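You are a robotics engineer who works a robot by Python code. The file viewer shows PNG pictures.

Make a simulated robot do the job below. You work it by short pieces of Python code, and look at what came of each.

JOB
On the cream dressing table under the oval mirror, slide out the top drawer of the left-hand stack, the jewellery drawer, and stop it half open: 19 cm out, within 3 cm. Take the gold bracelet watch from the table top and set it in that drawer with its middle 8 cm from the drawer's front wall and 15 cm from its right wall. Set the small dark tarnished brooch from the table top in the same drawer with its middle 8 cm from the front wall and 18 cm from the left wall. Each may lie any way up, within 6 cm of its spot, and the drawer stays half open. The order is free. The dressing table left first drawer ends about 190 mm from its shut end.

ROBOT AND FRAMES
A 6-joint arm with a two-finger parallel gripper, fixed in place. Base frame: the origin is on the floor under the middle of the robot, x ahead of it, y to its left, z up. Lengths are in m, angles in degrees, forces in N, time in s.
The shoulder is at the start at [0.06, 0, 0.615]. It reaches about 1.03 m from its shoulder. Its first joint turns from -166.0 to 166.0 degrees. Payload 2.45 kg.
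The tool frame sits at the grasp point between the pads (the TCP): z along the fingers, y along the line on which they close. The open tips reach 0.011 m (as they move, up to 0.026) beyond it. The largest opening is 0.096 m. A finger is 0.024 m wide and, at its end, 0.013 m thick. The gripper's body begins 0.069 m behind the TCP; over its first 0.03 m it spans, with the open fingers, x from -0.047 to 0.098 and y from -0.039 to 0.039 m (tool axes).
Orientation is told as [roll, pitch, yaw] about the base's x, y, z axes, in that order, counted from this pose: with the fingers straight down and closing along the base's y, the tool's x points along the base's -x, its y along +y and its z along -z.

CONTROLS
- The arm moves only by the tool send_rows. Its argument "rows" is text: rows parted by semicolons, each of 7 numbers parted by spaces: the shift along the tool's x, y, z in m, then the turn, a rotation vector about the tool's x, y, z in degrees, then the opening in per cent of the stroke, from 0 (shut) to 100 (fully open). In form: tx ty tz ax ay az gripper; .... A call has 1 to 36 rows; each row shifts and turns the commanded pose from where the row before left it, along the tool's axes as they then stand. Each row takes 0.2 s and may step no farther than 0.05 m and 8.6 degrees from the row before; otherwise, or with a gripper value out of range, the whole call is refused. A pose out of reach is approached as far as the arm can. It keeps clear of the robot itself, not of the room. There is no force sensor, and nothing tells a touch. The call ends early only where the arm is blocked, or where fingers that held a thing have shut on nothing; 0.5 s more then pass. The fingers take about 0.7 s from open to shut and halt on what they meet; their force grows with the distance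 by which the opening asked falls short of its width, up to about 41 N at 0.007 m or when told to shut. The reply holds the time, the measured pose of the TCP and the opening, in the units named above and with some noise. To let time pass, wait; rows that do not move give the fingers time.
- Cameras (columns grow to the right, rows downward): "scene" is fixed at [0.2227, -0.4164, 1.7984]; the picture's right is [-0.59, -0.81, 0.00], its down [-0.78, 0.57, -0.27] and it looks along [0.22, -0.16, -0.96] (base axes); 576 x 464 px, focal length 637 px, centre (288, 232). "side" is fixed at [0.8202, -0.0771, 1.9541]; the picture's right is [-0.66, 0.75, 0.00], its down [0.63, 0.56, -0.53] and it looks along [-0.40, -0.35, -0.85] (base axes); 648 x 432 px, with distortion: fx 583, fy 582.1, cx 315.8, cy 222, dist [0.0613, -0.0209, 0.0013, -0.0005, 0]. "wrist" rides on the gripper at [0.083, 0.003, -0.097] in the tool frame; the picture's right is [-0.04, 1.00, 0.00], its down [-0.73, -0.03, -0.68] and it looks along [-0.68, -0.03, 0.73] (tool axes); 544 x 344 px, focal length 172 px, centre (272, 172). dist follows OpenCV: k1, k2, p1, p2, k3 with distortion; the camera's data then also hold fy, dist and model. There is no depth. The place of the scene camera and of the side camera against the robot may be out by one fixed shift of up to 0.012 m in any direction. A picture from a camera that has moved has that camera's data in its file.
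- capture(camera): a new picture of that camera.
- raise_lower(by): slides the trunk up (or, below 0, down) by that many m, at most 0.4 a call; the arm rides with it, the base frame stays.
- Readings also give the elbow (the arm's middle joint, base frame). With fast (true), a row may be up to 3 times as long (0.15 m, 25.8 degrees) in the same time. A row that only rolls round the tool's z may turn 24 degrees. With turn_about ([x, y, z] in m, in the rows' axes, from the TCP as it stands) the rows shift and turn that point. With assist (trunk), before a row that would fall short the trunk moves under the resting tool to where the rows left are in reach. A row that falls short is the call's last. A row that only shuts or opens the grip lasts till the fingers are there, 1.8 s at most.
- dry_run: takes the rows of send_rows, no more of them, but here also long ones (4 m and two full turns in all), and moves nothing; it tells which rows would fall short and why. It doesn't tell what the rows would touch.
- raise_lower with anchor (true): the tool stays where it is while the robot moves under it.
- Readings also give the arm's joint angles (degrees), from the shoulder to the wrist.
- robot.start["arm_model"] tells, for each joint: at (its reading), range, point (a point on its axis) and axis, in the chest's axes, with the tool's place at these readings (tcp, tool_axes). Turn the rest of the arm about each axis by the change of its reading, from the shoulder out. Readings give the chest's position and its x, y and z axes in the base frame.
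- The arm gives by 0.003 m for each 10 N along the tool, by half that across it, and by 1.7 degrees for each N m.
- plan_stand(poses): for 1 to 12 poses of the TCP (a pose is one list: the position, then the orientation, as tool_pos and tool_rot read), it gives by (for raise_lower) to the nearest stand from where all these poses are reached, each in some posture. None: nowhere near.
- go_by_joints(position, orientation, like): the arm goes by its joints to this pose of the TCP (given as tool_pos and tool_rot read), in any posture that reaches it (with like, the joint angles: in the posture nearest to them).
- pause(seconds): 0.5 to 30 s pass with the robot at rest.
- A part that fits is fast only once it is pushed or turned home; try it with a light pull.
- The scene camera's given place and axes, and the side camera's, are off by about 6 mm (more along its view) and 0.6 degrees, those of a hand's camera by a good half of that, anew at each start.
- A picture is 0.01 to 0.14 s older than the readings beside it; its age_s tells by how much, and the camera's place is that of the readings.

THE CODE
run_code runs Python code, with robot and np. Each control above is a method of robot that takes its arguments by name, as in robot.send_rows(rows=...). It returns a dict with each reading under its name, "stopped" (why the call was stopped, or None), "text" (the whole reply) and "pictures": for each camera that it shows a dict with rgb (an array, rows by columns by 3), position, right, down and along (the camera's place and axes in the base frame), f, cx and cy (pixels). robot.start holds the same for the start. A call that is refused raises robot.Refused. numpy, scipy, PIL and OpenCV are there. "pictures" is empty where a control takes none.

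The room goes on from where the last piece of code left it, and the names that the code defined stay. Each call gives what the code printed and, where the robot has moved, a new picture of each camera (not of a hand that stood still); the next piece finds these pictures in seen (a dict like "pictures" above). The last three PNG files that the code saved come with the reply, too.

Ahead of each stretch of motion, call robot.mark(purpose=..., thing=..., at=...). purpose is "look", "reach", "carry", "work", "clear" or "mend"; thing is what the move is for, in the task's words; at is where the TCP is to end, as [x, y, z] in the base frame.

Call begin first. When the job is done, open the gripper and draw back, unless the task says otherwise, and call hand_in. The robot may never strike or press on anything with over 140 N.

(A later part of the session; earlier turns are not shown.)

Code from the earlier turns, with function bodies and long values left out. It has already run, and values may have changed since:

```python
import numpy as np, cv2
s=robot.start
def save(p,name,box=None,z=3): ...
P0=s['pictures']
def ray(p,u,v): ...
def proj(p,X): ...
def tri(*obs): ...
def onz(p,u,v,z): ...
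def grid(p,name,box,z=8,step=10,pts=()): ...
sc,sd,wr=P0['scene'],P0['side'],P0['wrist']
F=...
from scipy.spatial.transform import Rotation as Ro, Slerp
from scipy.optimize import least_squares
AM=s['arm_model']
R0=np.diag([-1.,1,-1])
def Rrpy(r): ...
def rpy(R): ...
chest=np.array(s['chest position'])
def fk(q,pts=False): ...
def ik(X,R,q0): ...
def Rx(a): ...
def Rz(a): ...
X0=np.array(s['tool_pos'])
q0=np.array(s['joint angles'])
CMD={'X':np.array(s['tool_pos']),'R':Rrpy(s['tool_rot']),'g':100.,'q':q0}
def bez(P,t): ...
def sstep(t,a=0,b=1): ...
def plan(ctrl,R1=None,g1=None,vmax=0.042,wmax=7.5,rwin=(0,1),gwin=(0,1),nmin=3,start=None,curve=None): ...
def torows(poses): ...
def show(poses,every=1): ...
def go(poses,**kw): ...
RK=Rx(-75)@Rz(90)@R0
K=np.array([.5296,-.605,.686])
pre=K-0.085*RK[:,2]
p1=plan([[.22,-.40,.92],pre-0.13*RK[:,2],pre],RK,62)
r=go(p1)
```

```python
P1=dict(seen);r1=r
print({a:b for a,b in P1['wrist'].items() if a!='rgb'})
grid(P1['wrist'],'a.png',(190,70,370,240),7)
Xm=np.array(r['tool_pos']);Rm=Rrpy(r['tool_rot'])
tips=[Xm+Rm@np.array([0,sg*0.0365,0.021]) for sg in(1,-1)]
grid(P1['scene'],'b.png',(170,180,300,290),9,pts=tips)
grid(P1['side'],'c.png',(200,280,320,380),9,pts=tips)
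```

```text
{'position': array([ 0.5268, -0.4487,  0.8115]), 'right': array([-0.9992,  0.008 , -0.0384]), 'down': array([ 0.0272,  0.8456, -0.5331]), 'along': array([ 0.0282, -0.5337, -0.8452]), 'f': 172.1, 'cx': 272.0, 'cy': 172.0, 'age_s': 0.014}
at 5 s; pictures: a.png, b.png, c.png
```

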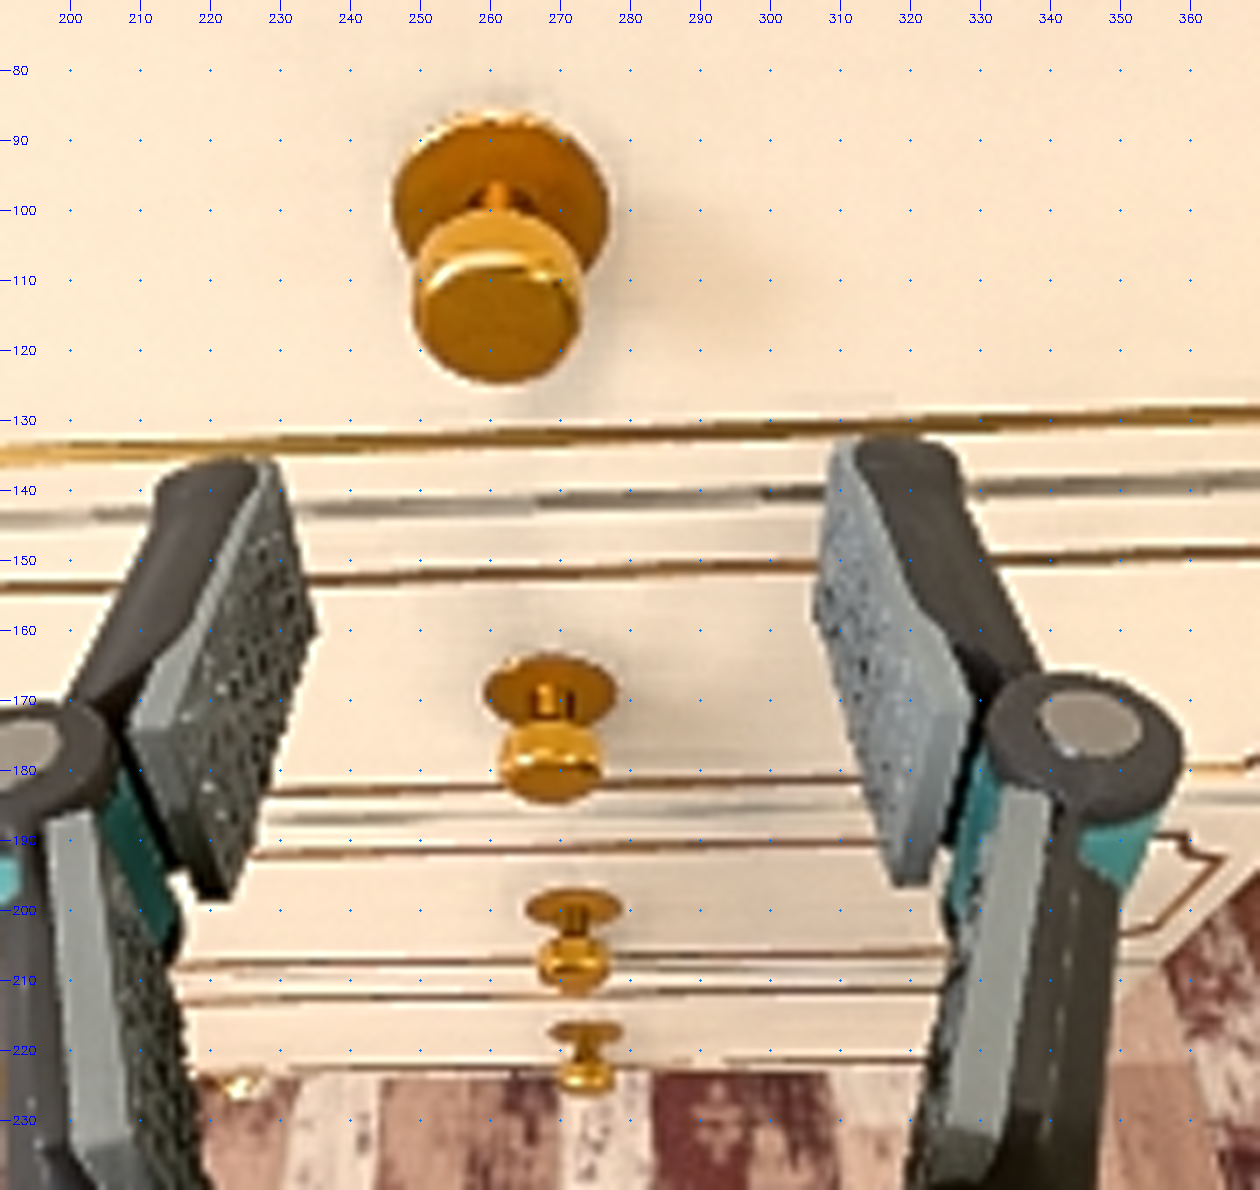

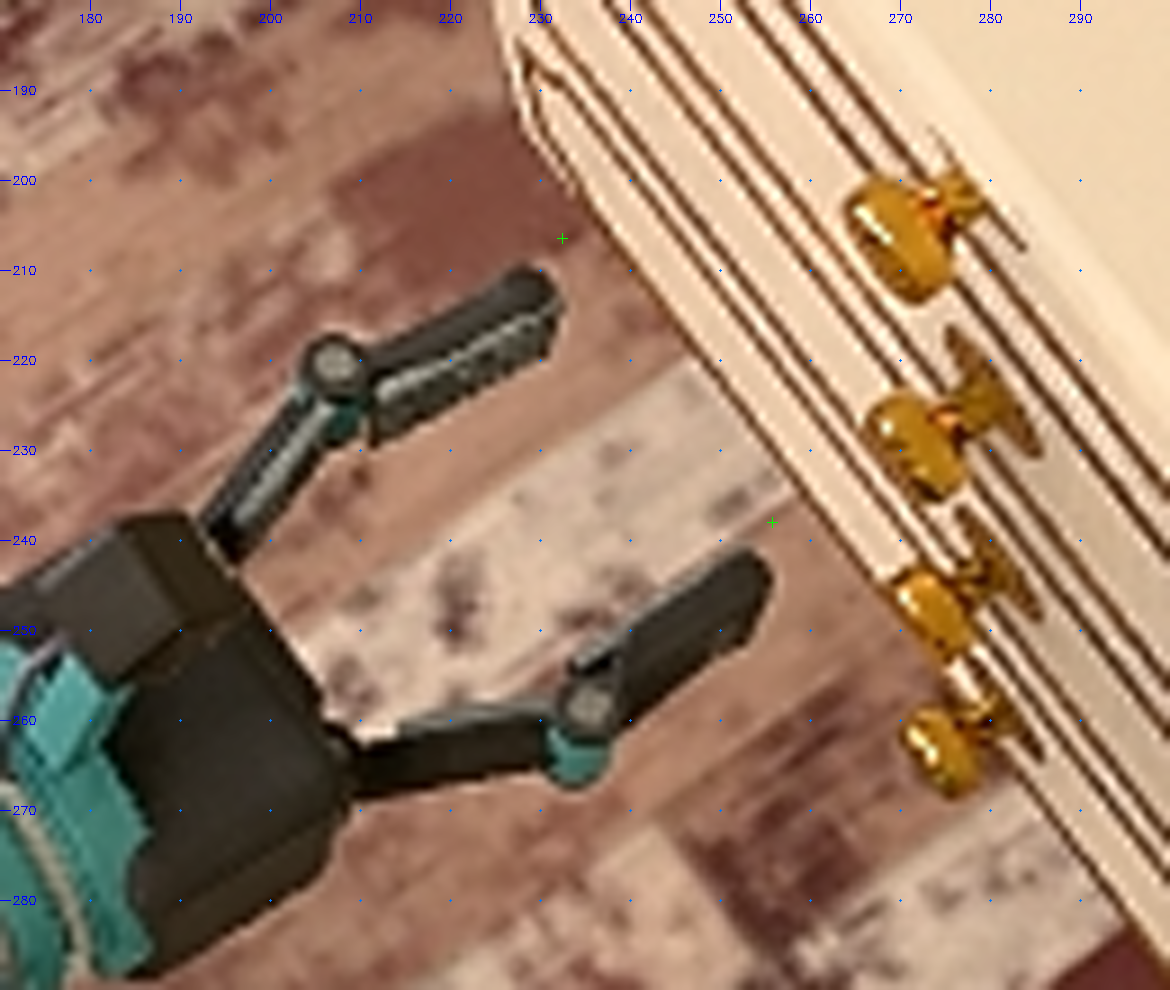

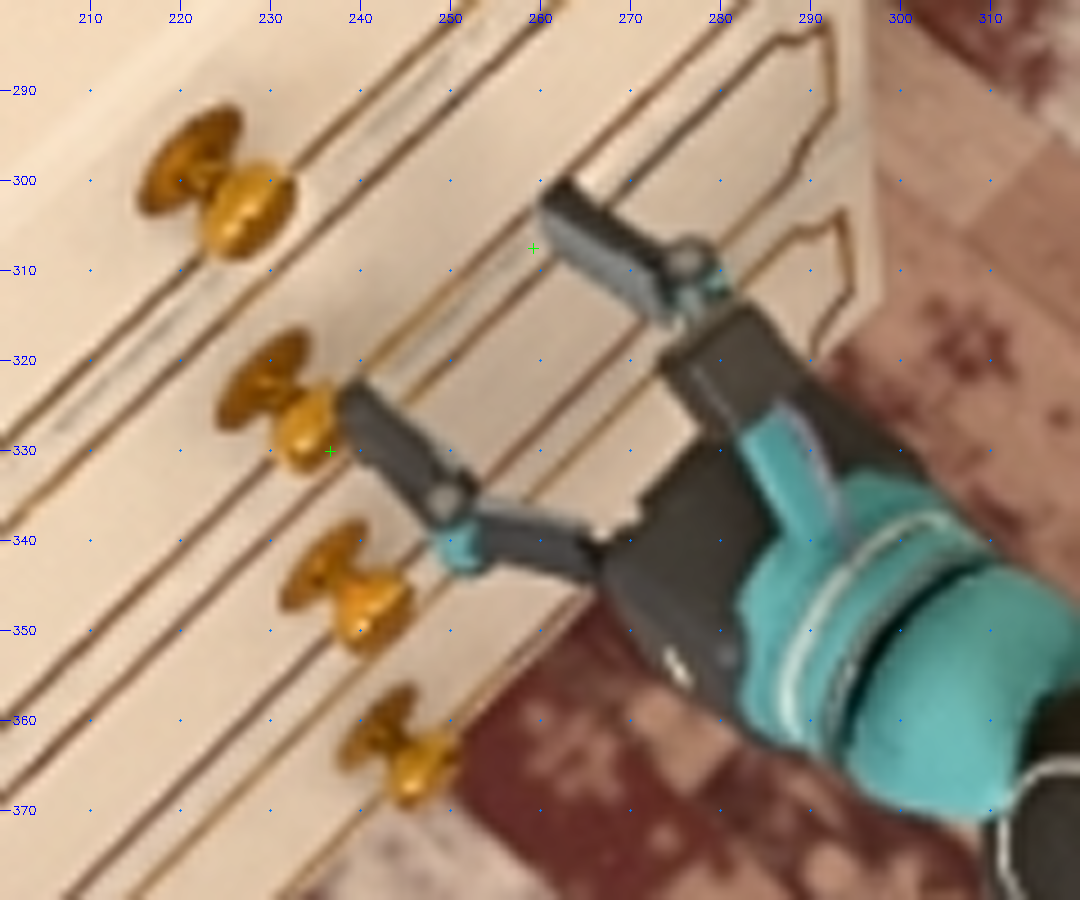

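```python
grid(P1['wrist'],'a.png',(0,10,190,200),6)
grid(P1['wrist'],'b.png',(354,0,544,200),6)
grid(P0['side'],'c.png',(105,330,225,432),9)
```

```text
at 5 s; pictures: a.png, b.png, c.png
```

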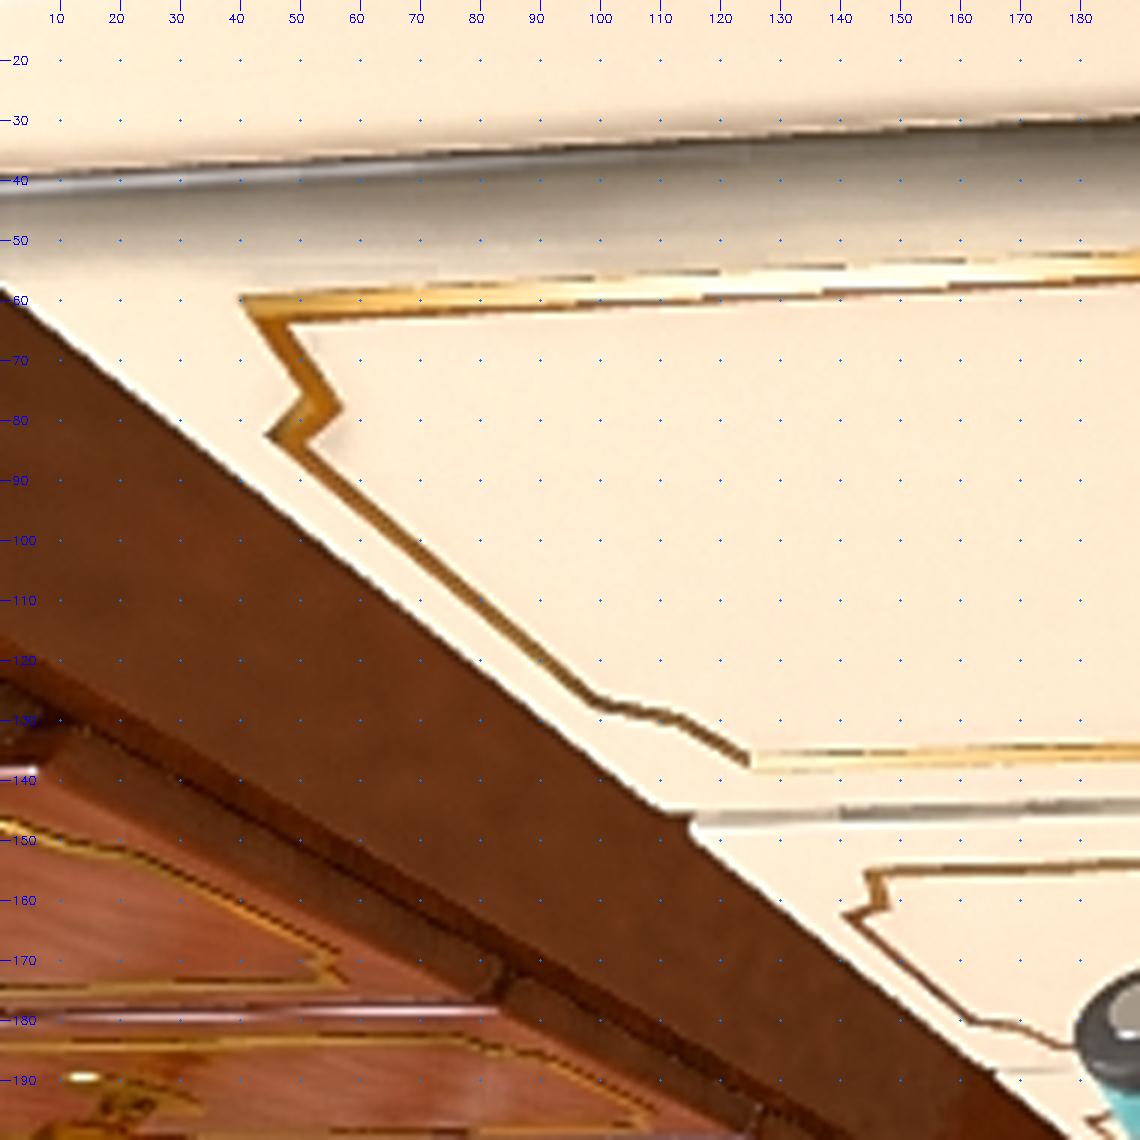

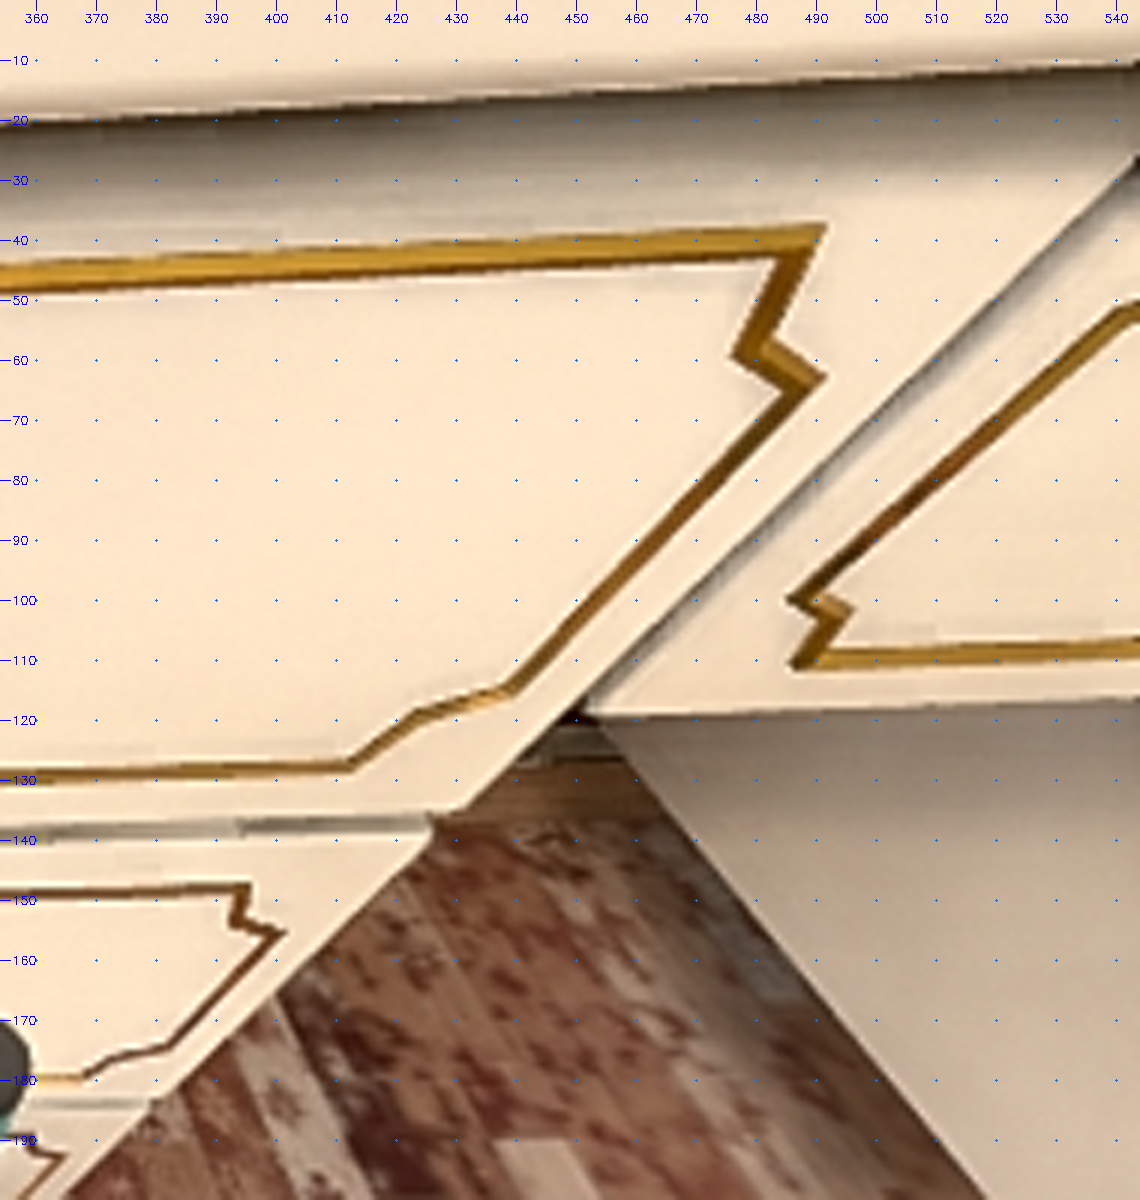

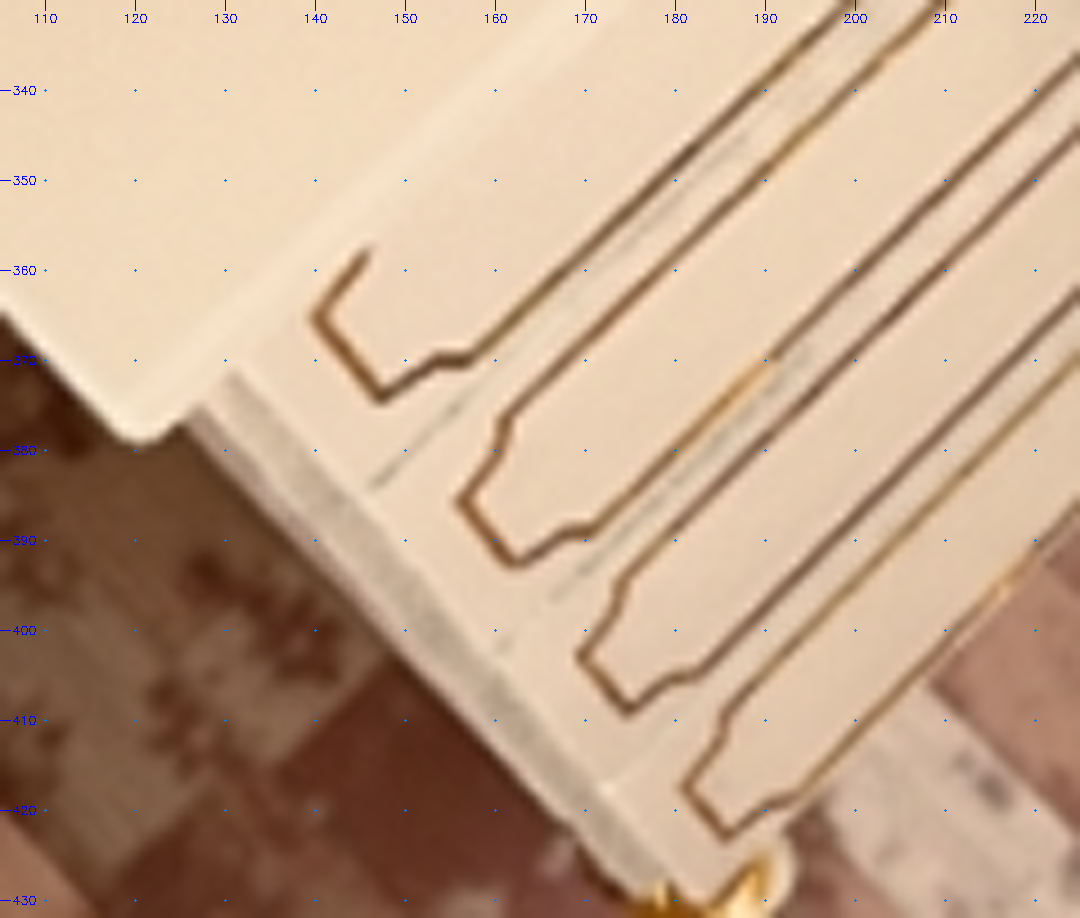

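```python
grid(P0['scene'],'a.png',(300,260,400,350),10)
grid(P0['scene'],'b.png',(165,55,265,205),8)
grid(P0['wrist'],'c.png',(0,25,180,240),6)
```

```text
at 5 s; pictures: a.png, b.png, c.png
```

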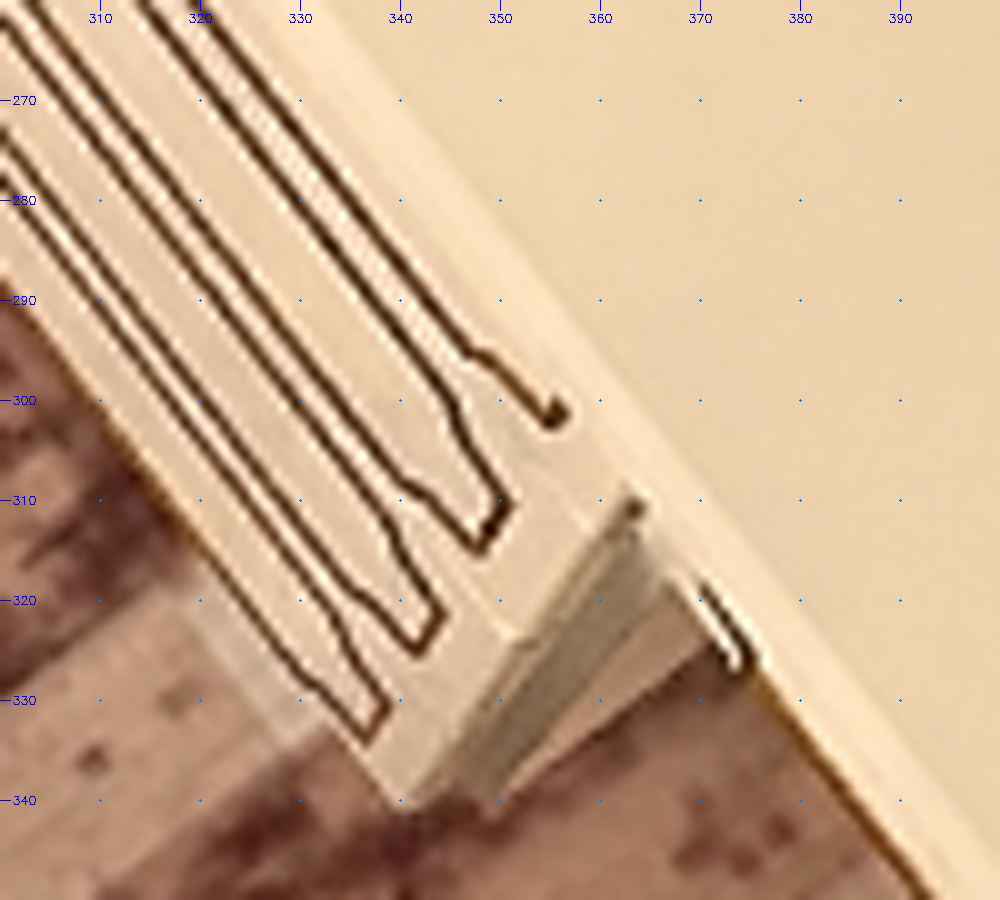

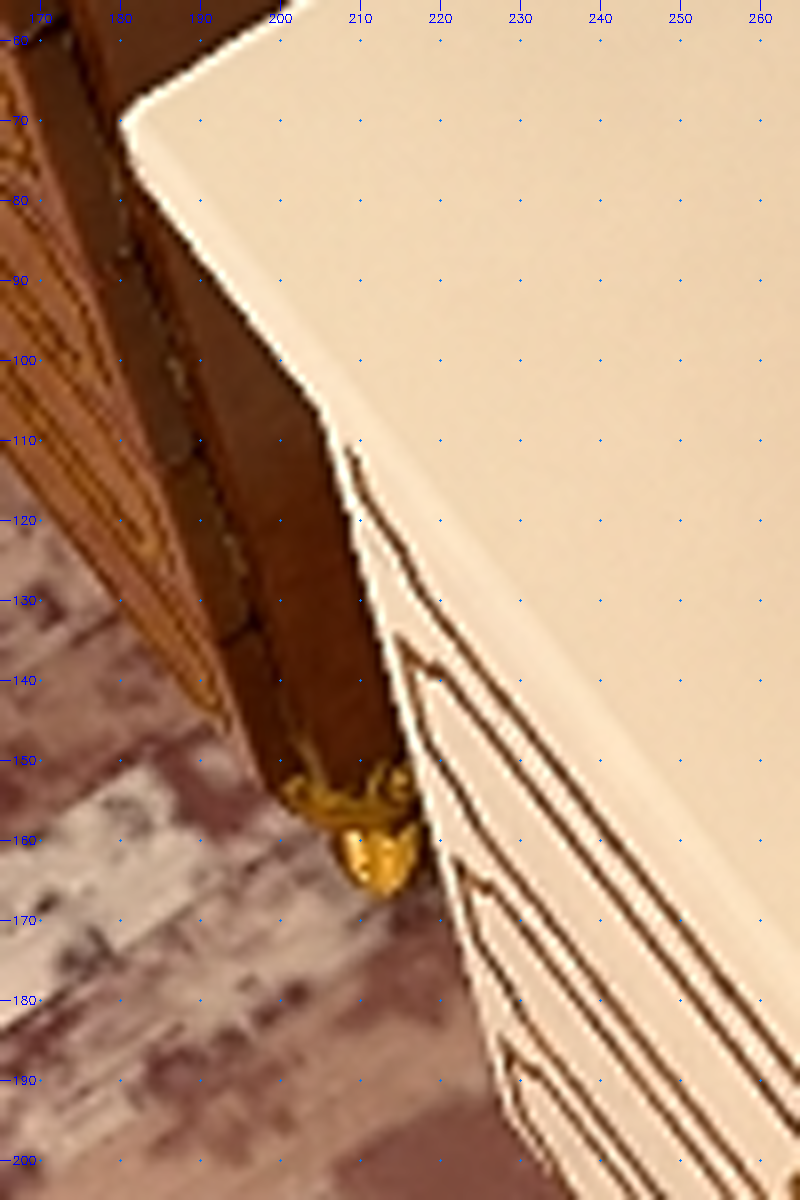

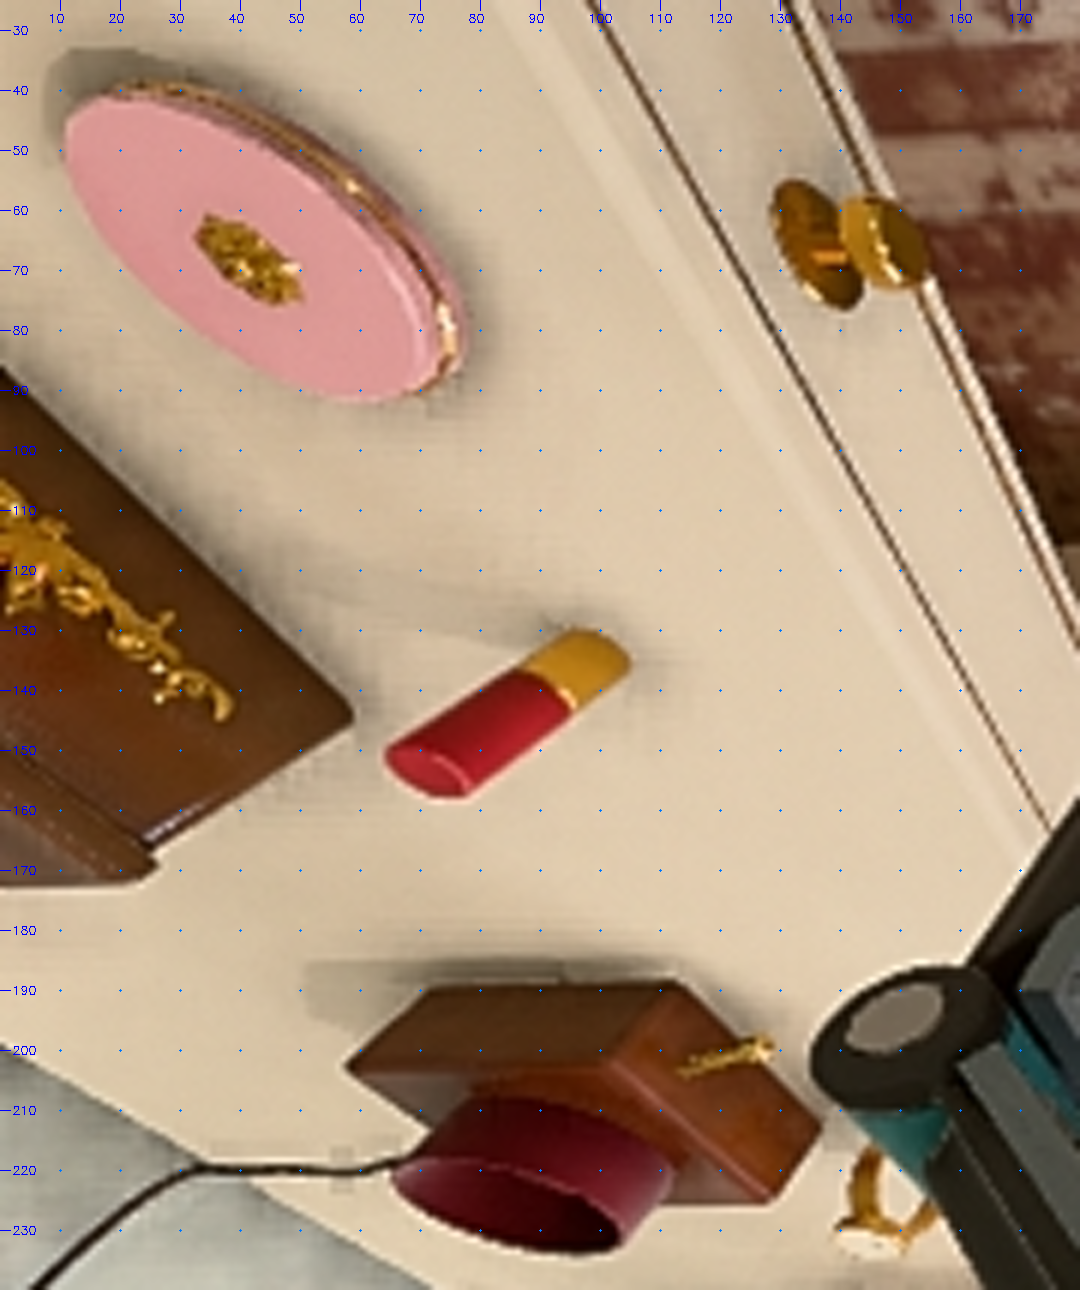

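```python
W={'w0':(P0['wrist'],np.array(s['tool_pos']),Rrpy(s['tool_rot'])),'w1':(P1['wrist'],np.array(r1['tool_pos']),Rrpy(r1['tool_rot']))}
OBS={k:{n:x for n,x in zip(('sc','sd','w0'),v) if x} for k,v in F.items() if k not in('corner','boxcorner','boxcorner2')}
OBS['knob1']['w1']=(261,112);OBS['knob2']['w1']=(268.6,178.7);OBS['knob3']['w1']=(271.8,207.8);OBS['knob4']['w1']=(273.7,224)
OBS['knob3']['sd']=(241.2,347.9);OBS['knob4']['sd']=(246.7,365.3)
OBS.update({
'rose1':{'sd':(221.1,297.7),'w1':(261.5,99.8),'w0':(216.5,222)},
'L1u':{'sd':(140,365),'w1':(47.7,83)},
'L1d':{'sd':(147.3,374.3),'w1':(99.5,127)},
'L2u':{'sd':(156.3,385.6),'w1':(141.7,162.6),'sc':(215.3,135.5)},
'L2d':{'sd':(162.2,393),'w1':(162,180)},
'R1u':{'sd':(287.4,229),'w1':(488,63.8)},
'R1d':{'sd':(288.6,241.5),'w1':(439.3,114.8),'sc':(355,302.5)},
'R2u':{'sd':(290,257.8),'w1':(400,155.7),'sc':(350.6,310.4)},
'R2d':{'sd':(290.8,268.7),'w1':(382,174.4),'sc':(347.8,315.2)},
'R3u':{'sd':(292,282.7),'w1':(364,192.7),'sc':(344.2,321.2)},
'M':{'sd':(298.9,227),'w1':(487.5,99.5)},
})
im=P1['wrist']['rgb'][168:188,180:202].astype(float).mean(2)
m=(im>125)&(im<185);n,lab=cv2.connectedComponents(cv2.erode(m.astype(np.uint8),np.ones((3,3),np.uint8)));ys,xs=np.nonzero(lab==lab[10,11]);capL=(xs.mean()+180.5,ys.mean()+168.5);print(capL)
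CAPS=[('w1',{'sc':((207.2,220.2),(235.2,258.5)),'sd':((249.5,335.3),(276.3,308.7)),'w1':(capL,(345.8,173.3))})]
def adj(p,v,R=np.eye(3)):
    q=dict(p);D=Ro.from_rotvec(R@v[3:]).as_matrix()
    q['position']=p['position']+R@v[:3]
    for k in('right','down','along'): q[k]=D@p[k]
    return q
def cams(v):
    C={'sc':adj(sc,v[0:6]+np.r_[v[18:21],0,0,0]),'sd':adj(sd,v[6:12]+np.r_[v[18:21],0,0,0])}
    for k,(p,X,R) in W.items(): C[k]=adj(p,v[12:18],R)
    return C
def ba(verbose=True):
    global CV,C,PT
    C=cams(np.zeros(21));names=list(OBS)
    x0=np.r_[np.zeros(21),np.concatenate([tri(*[(C[c],*uv) for c,uv in OBS[k].items()])[0] for k in names]),np.tile([.012,.04,-.025],len(CAPS))]
    sig=np.r_[[.005]*3,[np.radians(.45)]*3,[.005]*3,[np.radians(.45)]*3,[.0025]*3,[np.radians(.25)]*3,[.005]*3]
    def f(v):
        C=cams(v);r=[v[:21]/sig]
        for i,k in enumerate(names):
            for c,uv in OBS[k].items(): r.append((proj(C[c],v[21+3*i:24+3*i])-uv)/.45)
        o=21+3*len(names)
        for j,(w,ob) in enumerate(CAPS):
            _,X,R=W[w];t=v[o+3*j:o+3*j+3]
            r.append([(t[0]-.012)/.002])
            for c,(a,b) in ob.items():
                r.append((proj(C[c],X+R@(t*[1,-1,1]))-a)/.45);r.append((proj(C[c],X+R@t)-b)/.45)
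        return np.concatenate(r)
    res=least_squares(f,x0,loss='soft_l1',f_scale=2,x_scale=.01);CV=res.x;C=cams(CV)
    cov=np.linalg.inv(res.jac.T@res.jac);sdv=np.sqrt(np.diag(cov))
    PT={k:CV[21+3*i:24+3*i] for i,k in enumerate(names)}
    print('cost',res.cost,(CV[:21]/sig).round(1),CV[21+3*len(names):].round(4))
    for i,k in enumerate(names):
        if verbose is True or k in verbose: print(k,PT[k].round(4),'+-',sdv[21+3*i:24+3*i].round(4),{c:(proj(C[c],PT[k])-uv).round(1).tolist() for c,uv in OBS[k].items()})
ba()
```

```text
(np.float64(191.54), np.float64(177.54))
cost 10.215139311707226 [-0.5  0.   0.2 -0.8 -1.1 -1.3  1.   0.2 -0.1  0.4 -0.   0.9 -1.2  1.2
  0.1  0.4 -0.6 -0.2  0.4  0.2  0.1] [ 0.0136  0.0428 -0.0281]
knob1 [ 0.5401 -0.6092  0.6802] +- [0.0005 0.0015 0.0015] {'sc': [0.0, 0.2], 'sd': [-0.1, 0.0], 'w0': [-0.2, 0.1], 'w1': [-0.0, 0.0]}
knob2 [ 0.5395 -0.6084  0.531 ] +- [0.0008 0.0016 0.0024] {'sc': [0.1, 0.0], 'sd': [0.1, 0.3], 'w0': [0.2, 0.0], 'w1': [0.0, -0.2]}
knob3 [ 0.5394 -0.6085  0.3775] +- [0.001  0.0019 0.0034] {'sc': [-0.2, -0.1], 'sd': [0.1, 0.1], 'w0': [-0.3, -0.1], 'w1': [0.1, -0.1]}
knob4 [ 0.5388 -0.6082  0.2265] +- [0.0013 0.0021 0.0044] {'sc': [-0.0, -0.1], 'sd': [0.1, 0.1], 'w0': [0.2, -0.0], 'w1': [0.1, -0.2]}
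brooch [ 0.4677 -0.685   0.7922] +- [0.0009 0.0016 0.0027] {'sc': [0.0, -0.0], 'sd': [0.0, 0.0]}
roller [ 0.4097 -0.7166  0.8416] +- [0.001  0.0016 0.0028] {'sc': [-0.0, 0.1], 'sd': [-0.1, -0.1]}
rollerbase [ 0.4092 -0.7174  0.7786] +- [0.001  0.0016 0.0028] {'sc': [-0.0, 0.0], 'sd': [-0.1, -0.0]}
watchface [ 0.3221 -0.75    0.842 ] +- [0.0012 0.0015 0.0018] {'sc': [-0.1, -0.0], 'sd': [0.0, -0.0], 'w0': [-0.2, -0.1]}
winderlever [ 0.2208 -0.7682  0.8004] +- [0.0013 0.0016 0.0019] {'sc': [-0.1, -0.0], 'sd': [0.1, 0.1], 'w0': [-0.3, -0.0]}
rollerlever [ 0.5487 -0.7321  0.802 ] +- [0.001  0.0017 0.0027] {'sc': [0.0, -0.0], 'sd': [0.1, 0.0]}
liptop [ 0.0301 -0.7179  0.8489] +- [0.0014 0.0019 0.002 ] {'sc': [0.2, 0.1], 'sd': [-0.1, 0.3], 'w0': [0.0, 0.2]}
midknob [-0.0699 -0.6112  0.6924] +- [0.0013 0.0021 0.0031] {'sd': [0.0, 0.0], 'w0': [-0.0, 0.0]}
compact [-0.09   -0.7081  0.7958] +- [0.0013 0.0026 0.0027] {'sd': [-0.1, -0.5], 'w0': [0.2, -0.0]}
rose1 [ 0.54   -0.6315  0.6801] +- [0.0006 0.0018 0.0017] {'sd': [-0.1, -0.2], 'w1': [0.0, -0.0], 'w0': [0.4, -0.1]}
L1u [ 0.7714 -0.632   0.7104] +- [0.0012 0.0015 0.0013] {'sd': [-0.0, -0.0], 'w1': [-0.0, 0.0]}
L1d [ 0.7712 -0.6317  0.6466] +- [0.0012 0.0015 0.0014] {'sd': [-0.1, -0.1], 'w1': [-0.0, 0.1]}
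L2u [ 0.7705 -0.631   0.5602] +- [0.0012 0.0015 0.0018] {'sd': [0.1, -0.2], 'w1': [-0.1, 0.3], 'sc': [0.2, -0.2]}
L2d [ 0.7705 -0.6313  0.4961] +- [0.0015 0.0017 0.0023] {'sd': [0.0, 0.0], 'w1': [0.0, -0.0]}
R1u [ 0.3087 -0.6311  0.7115] +- [0.0015 0.0017 0.0018] {'sd': [0.1, 0.0], 'w1': [-0.0, -0.0]}
R1d [ 0.308  -0.6311  0.6481] +- [0.0009 0.0014 0.0017] {'sd': [0.0, 0.0], 'w1': [0.0, 0.0], 'sc': [0.0, -0.1]}
R2u [ 0.3074 -0.6311  0.5597] +- [0.001  0.0015 0.002 ] {'sd': [-0.0, -0.1], 'w1': [0.0, 0.1], 'sc': [0.0, -0.1]}
R2d [ 0.3074 -0.6312  0.4966] +- [0.0011 0.0016 0.0024] {'sd': [-0.0, -0.2], 'w1': [-0.0, 0.1], 'sc': [-0.1, -0.0]}
R3u [ 0.3074 -0.6314  0.4074] +- [0.0012 0.0018 0.0031] {'sd': [-0.2, -0.2], 'w1': [0.0, 0.2], 'sc': [-0.1, 0.1]}
M [ 0.2665 -0.6319  0.6687] +- [0.0018 0.0017 0.002 ] {'sd': [0.2, 0.0], 'w1': [-0.1, -0.1]}
at 5 s; pictures: none, as the robot has not moved
```

```python
def rebase(r,w=1.0):
    CMD['X']=CMD['X']+w*(np.array(r['tool_pos'])-CMD['X'])
rebase(r1)
G=np.array([.540,-.599,.6828])
p2=plan([G-0.04*RK[:,2],G],RK,55,vmax=0.025)
p2+=[(G,RK,0)]
show(p2)
r2=go(p2)
```

```text
0 [ 0.53  -0.525  0.705] [-0.   -0.97 -0.26] 62 [ 33.  28.   0.  99. -98.  54. -55.] 
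1 [ 0.533 -0.538  0.701] [-0.   -0.97 -0.26] 61 [ 34.  30.   0.  97. -98.  54. -55.] 
2 [ 0.537 -0.559  0.694] [-0.   -0.97 -0.26] 58 [ 36.  32.   0.  94. -99.  52. -56.] 
3 [ 0.539 -0.581  0.688] [-0.   -0.97 -0.26] 56 [  37.   34.    0.   91. -100.   51.  -56.] 
4 [ 0.54  -0.595  0.684] [-0.   -0.97 -0.26] 55 [  38.   36.    0.   90. -100.   50.  -57.] 
5 [ 0.54  -0.599  0.683] [-0.   -0.97 -0.26] 55 [  39.   36.    0.   89. -100.   50.  -57.] 
6 [ 0.54  -0.599  0.683] [ 0.   -0.97 -0.26] 0 [  39.   36.    0.   89. -100.   50.  -57.] 
clock: 7.2
tool_pos: [0.5403, -0.5993, 0.6845]
tool_rot: [0.0, 74.8, 89.9]
grip_width: 0.0276
joint angles: [38.8, 36.1, 0.0, 88.5, -99.8, 49.7, -57.1]
elbow: [0.278, -0.1725, 0.926]
joints allow a turn about the tool's z of: [230.0, -110.0]
trunk travel left (down, up): [-0.15, 0.0]
chest position: [0.0007, -0.0008, 0.6142]
chest axes: [[1.0, 0.0001, -0.0001], [-0.0001, 1.0, 0.0001], [0.0001, -0.0001, 1.0]]
stopped None err [ 0.0003 -0.0003  0.0017] [ 0.2 -0.  -0.1]
at 7 s; pictures: scene, wrist, side
```

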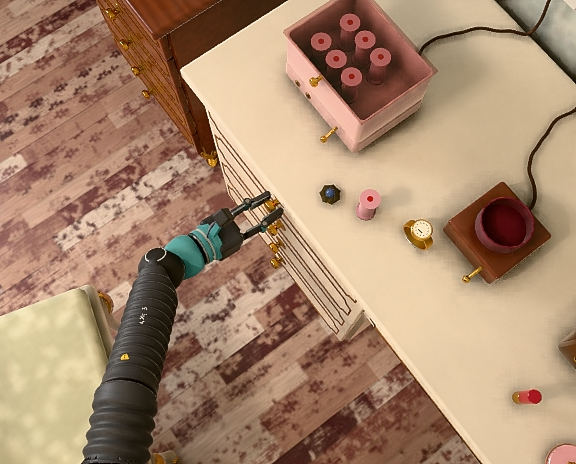

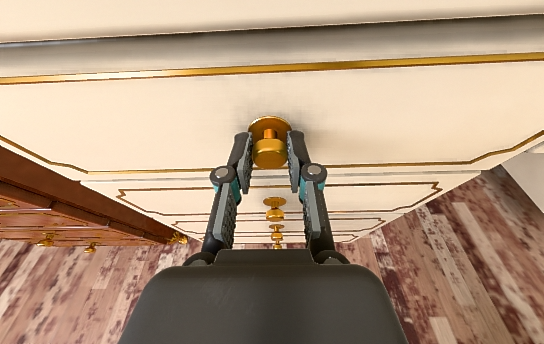

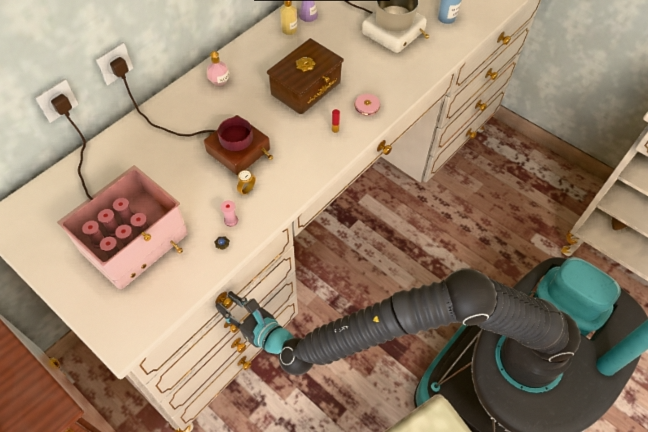

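```python
P2=dict(seen)
E=G+[0,.19,0]
robot.mark(purpose="work",thing="top drawer of the left-hand stack",at=E.round(3).tolist())
p3=plan([E],RK,0,vmax=0.02)
r3=go(p3)
```

```text
clock: 10.1
tool_pos: [0.5421, -0.4094, 0.6846]
tool_rot: [-0.7, 74.8, 89.8]
grip_width: 0.0276
joint angles: [22.2, 24.7, 0.0, 108.5, -94.1, 63.2, -48.7]
elbow: [0.255, -0.0805, 0.9748]
joints allow a turn about the tool's z of: [220.0, -120.0]
trunk travel left (down, up): [-0.15, 0.0]
chest position: [0.0008, -0.0009, 0.6142]
chest axes: [[1.0, 0.0001, -0.0004], [-0.0001, 1.0, 0.0002], [0.0004, -0.0002, 1.0]]
stopped None err [ 0.0021 -0.0004  0.0018] [ 0.2  -0.18  0.48]
at 10 s; pictures: scene, wrist, side
```

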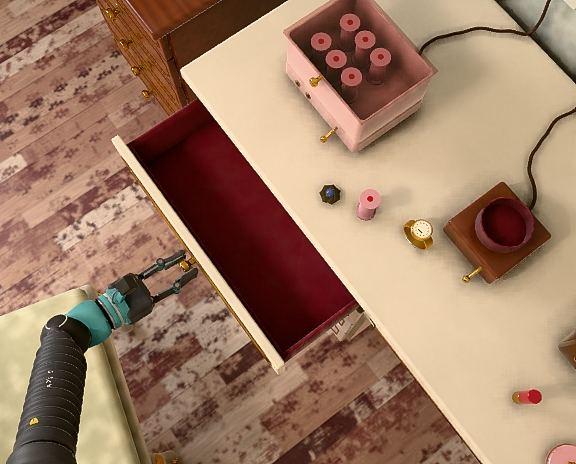

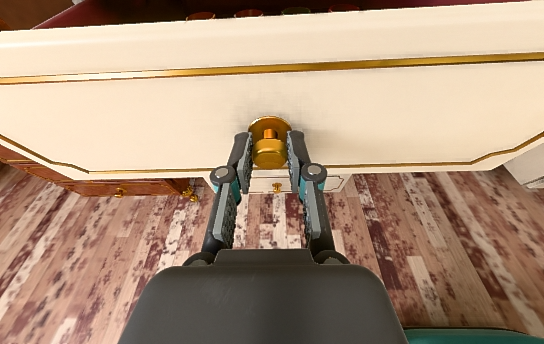

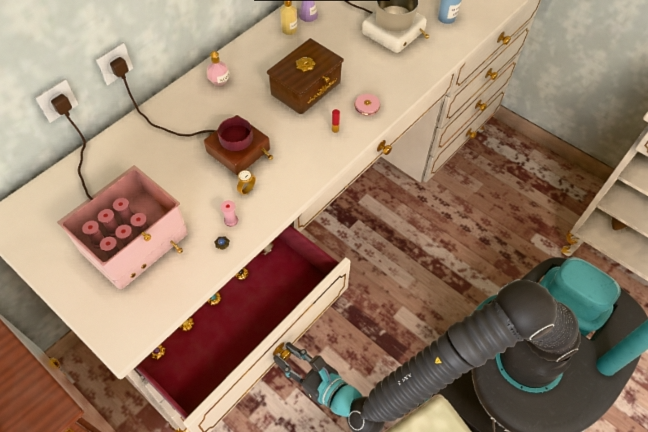

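```python
P3=dict(seen)
def bright(p,g=.55):
    q=dict(p);q['rgb']=(255*(p['rgb']/255.)**g).astype(np.uint8);return q
grid(bright(P3['scene']),'a.png',(100,85,250,215),8)
grid(bright(P3['scene']),'b.png',(230,270,380,385),8)
grid(bright(P3['side']),'c.png',(115,210,365,432),5)
```

```text
at 10 s; pictures: a.png, b.png, c.png
```

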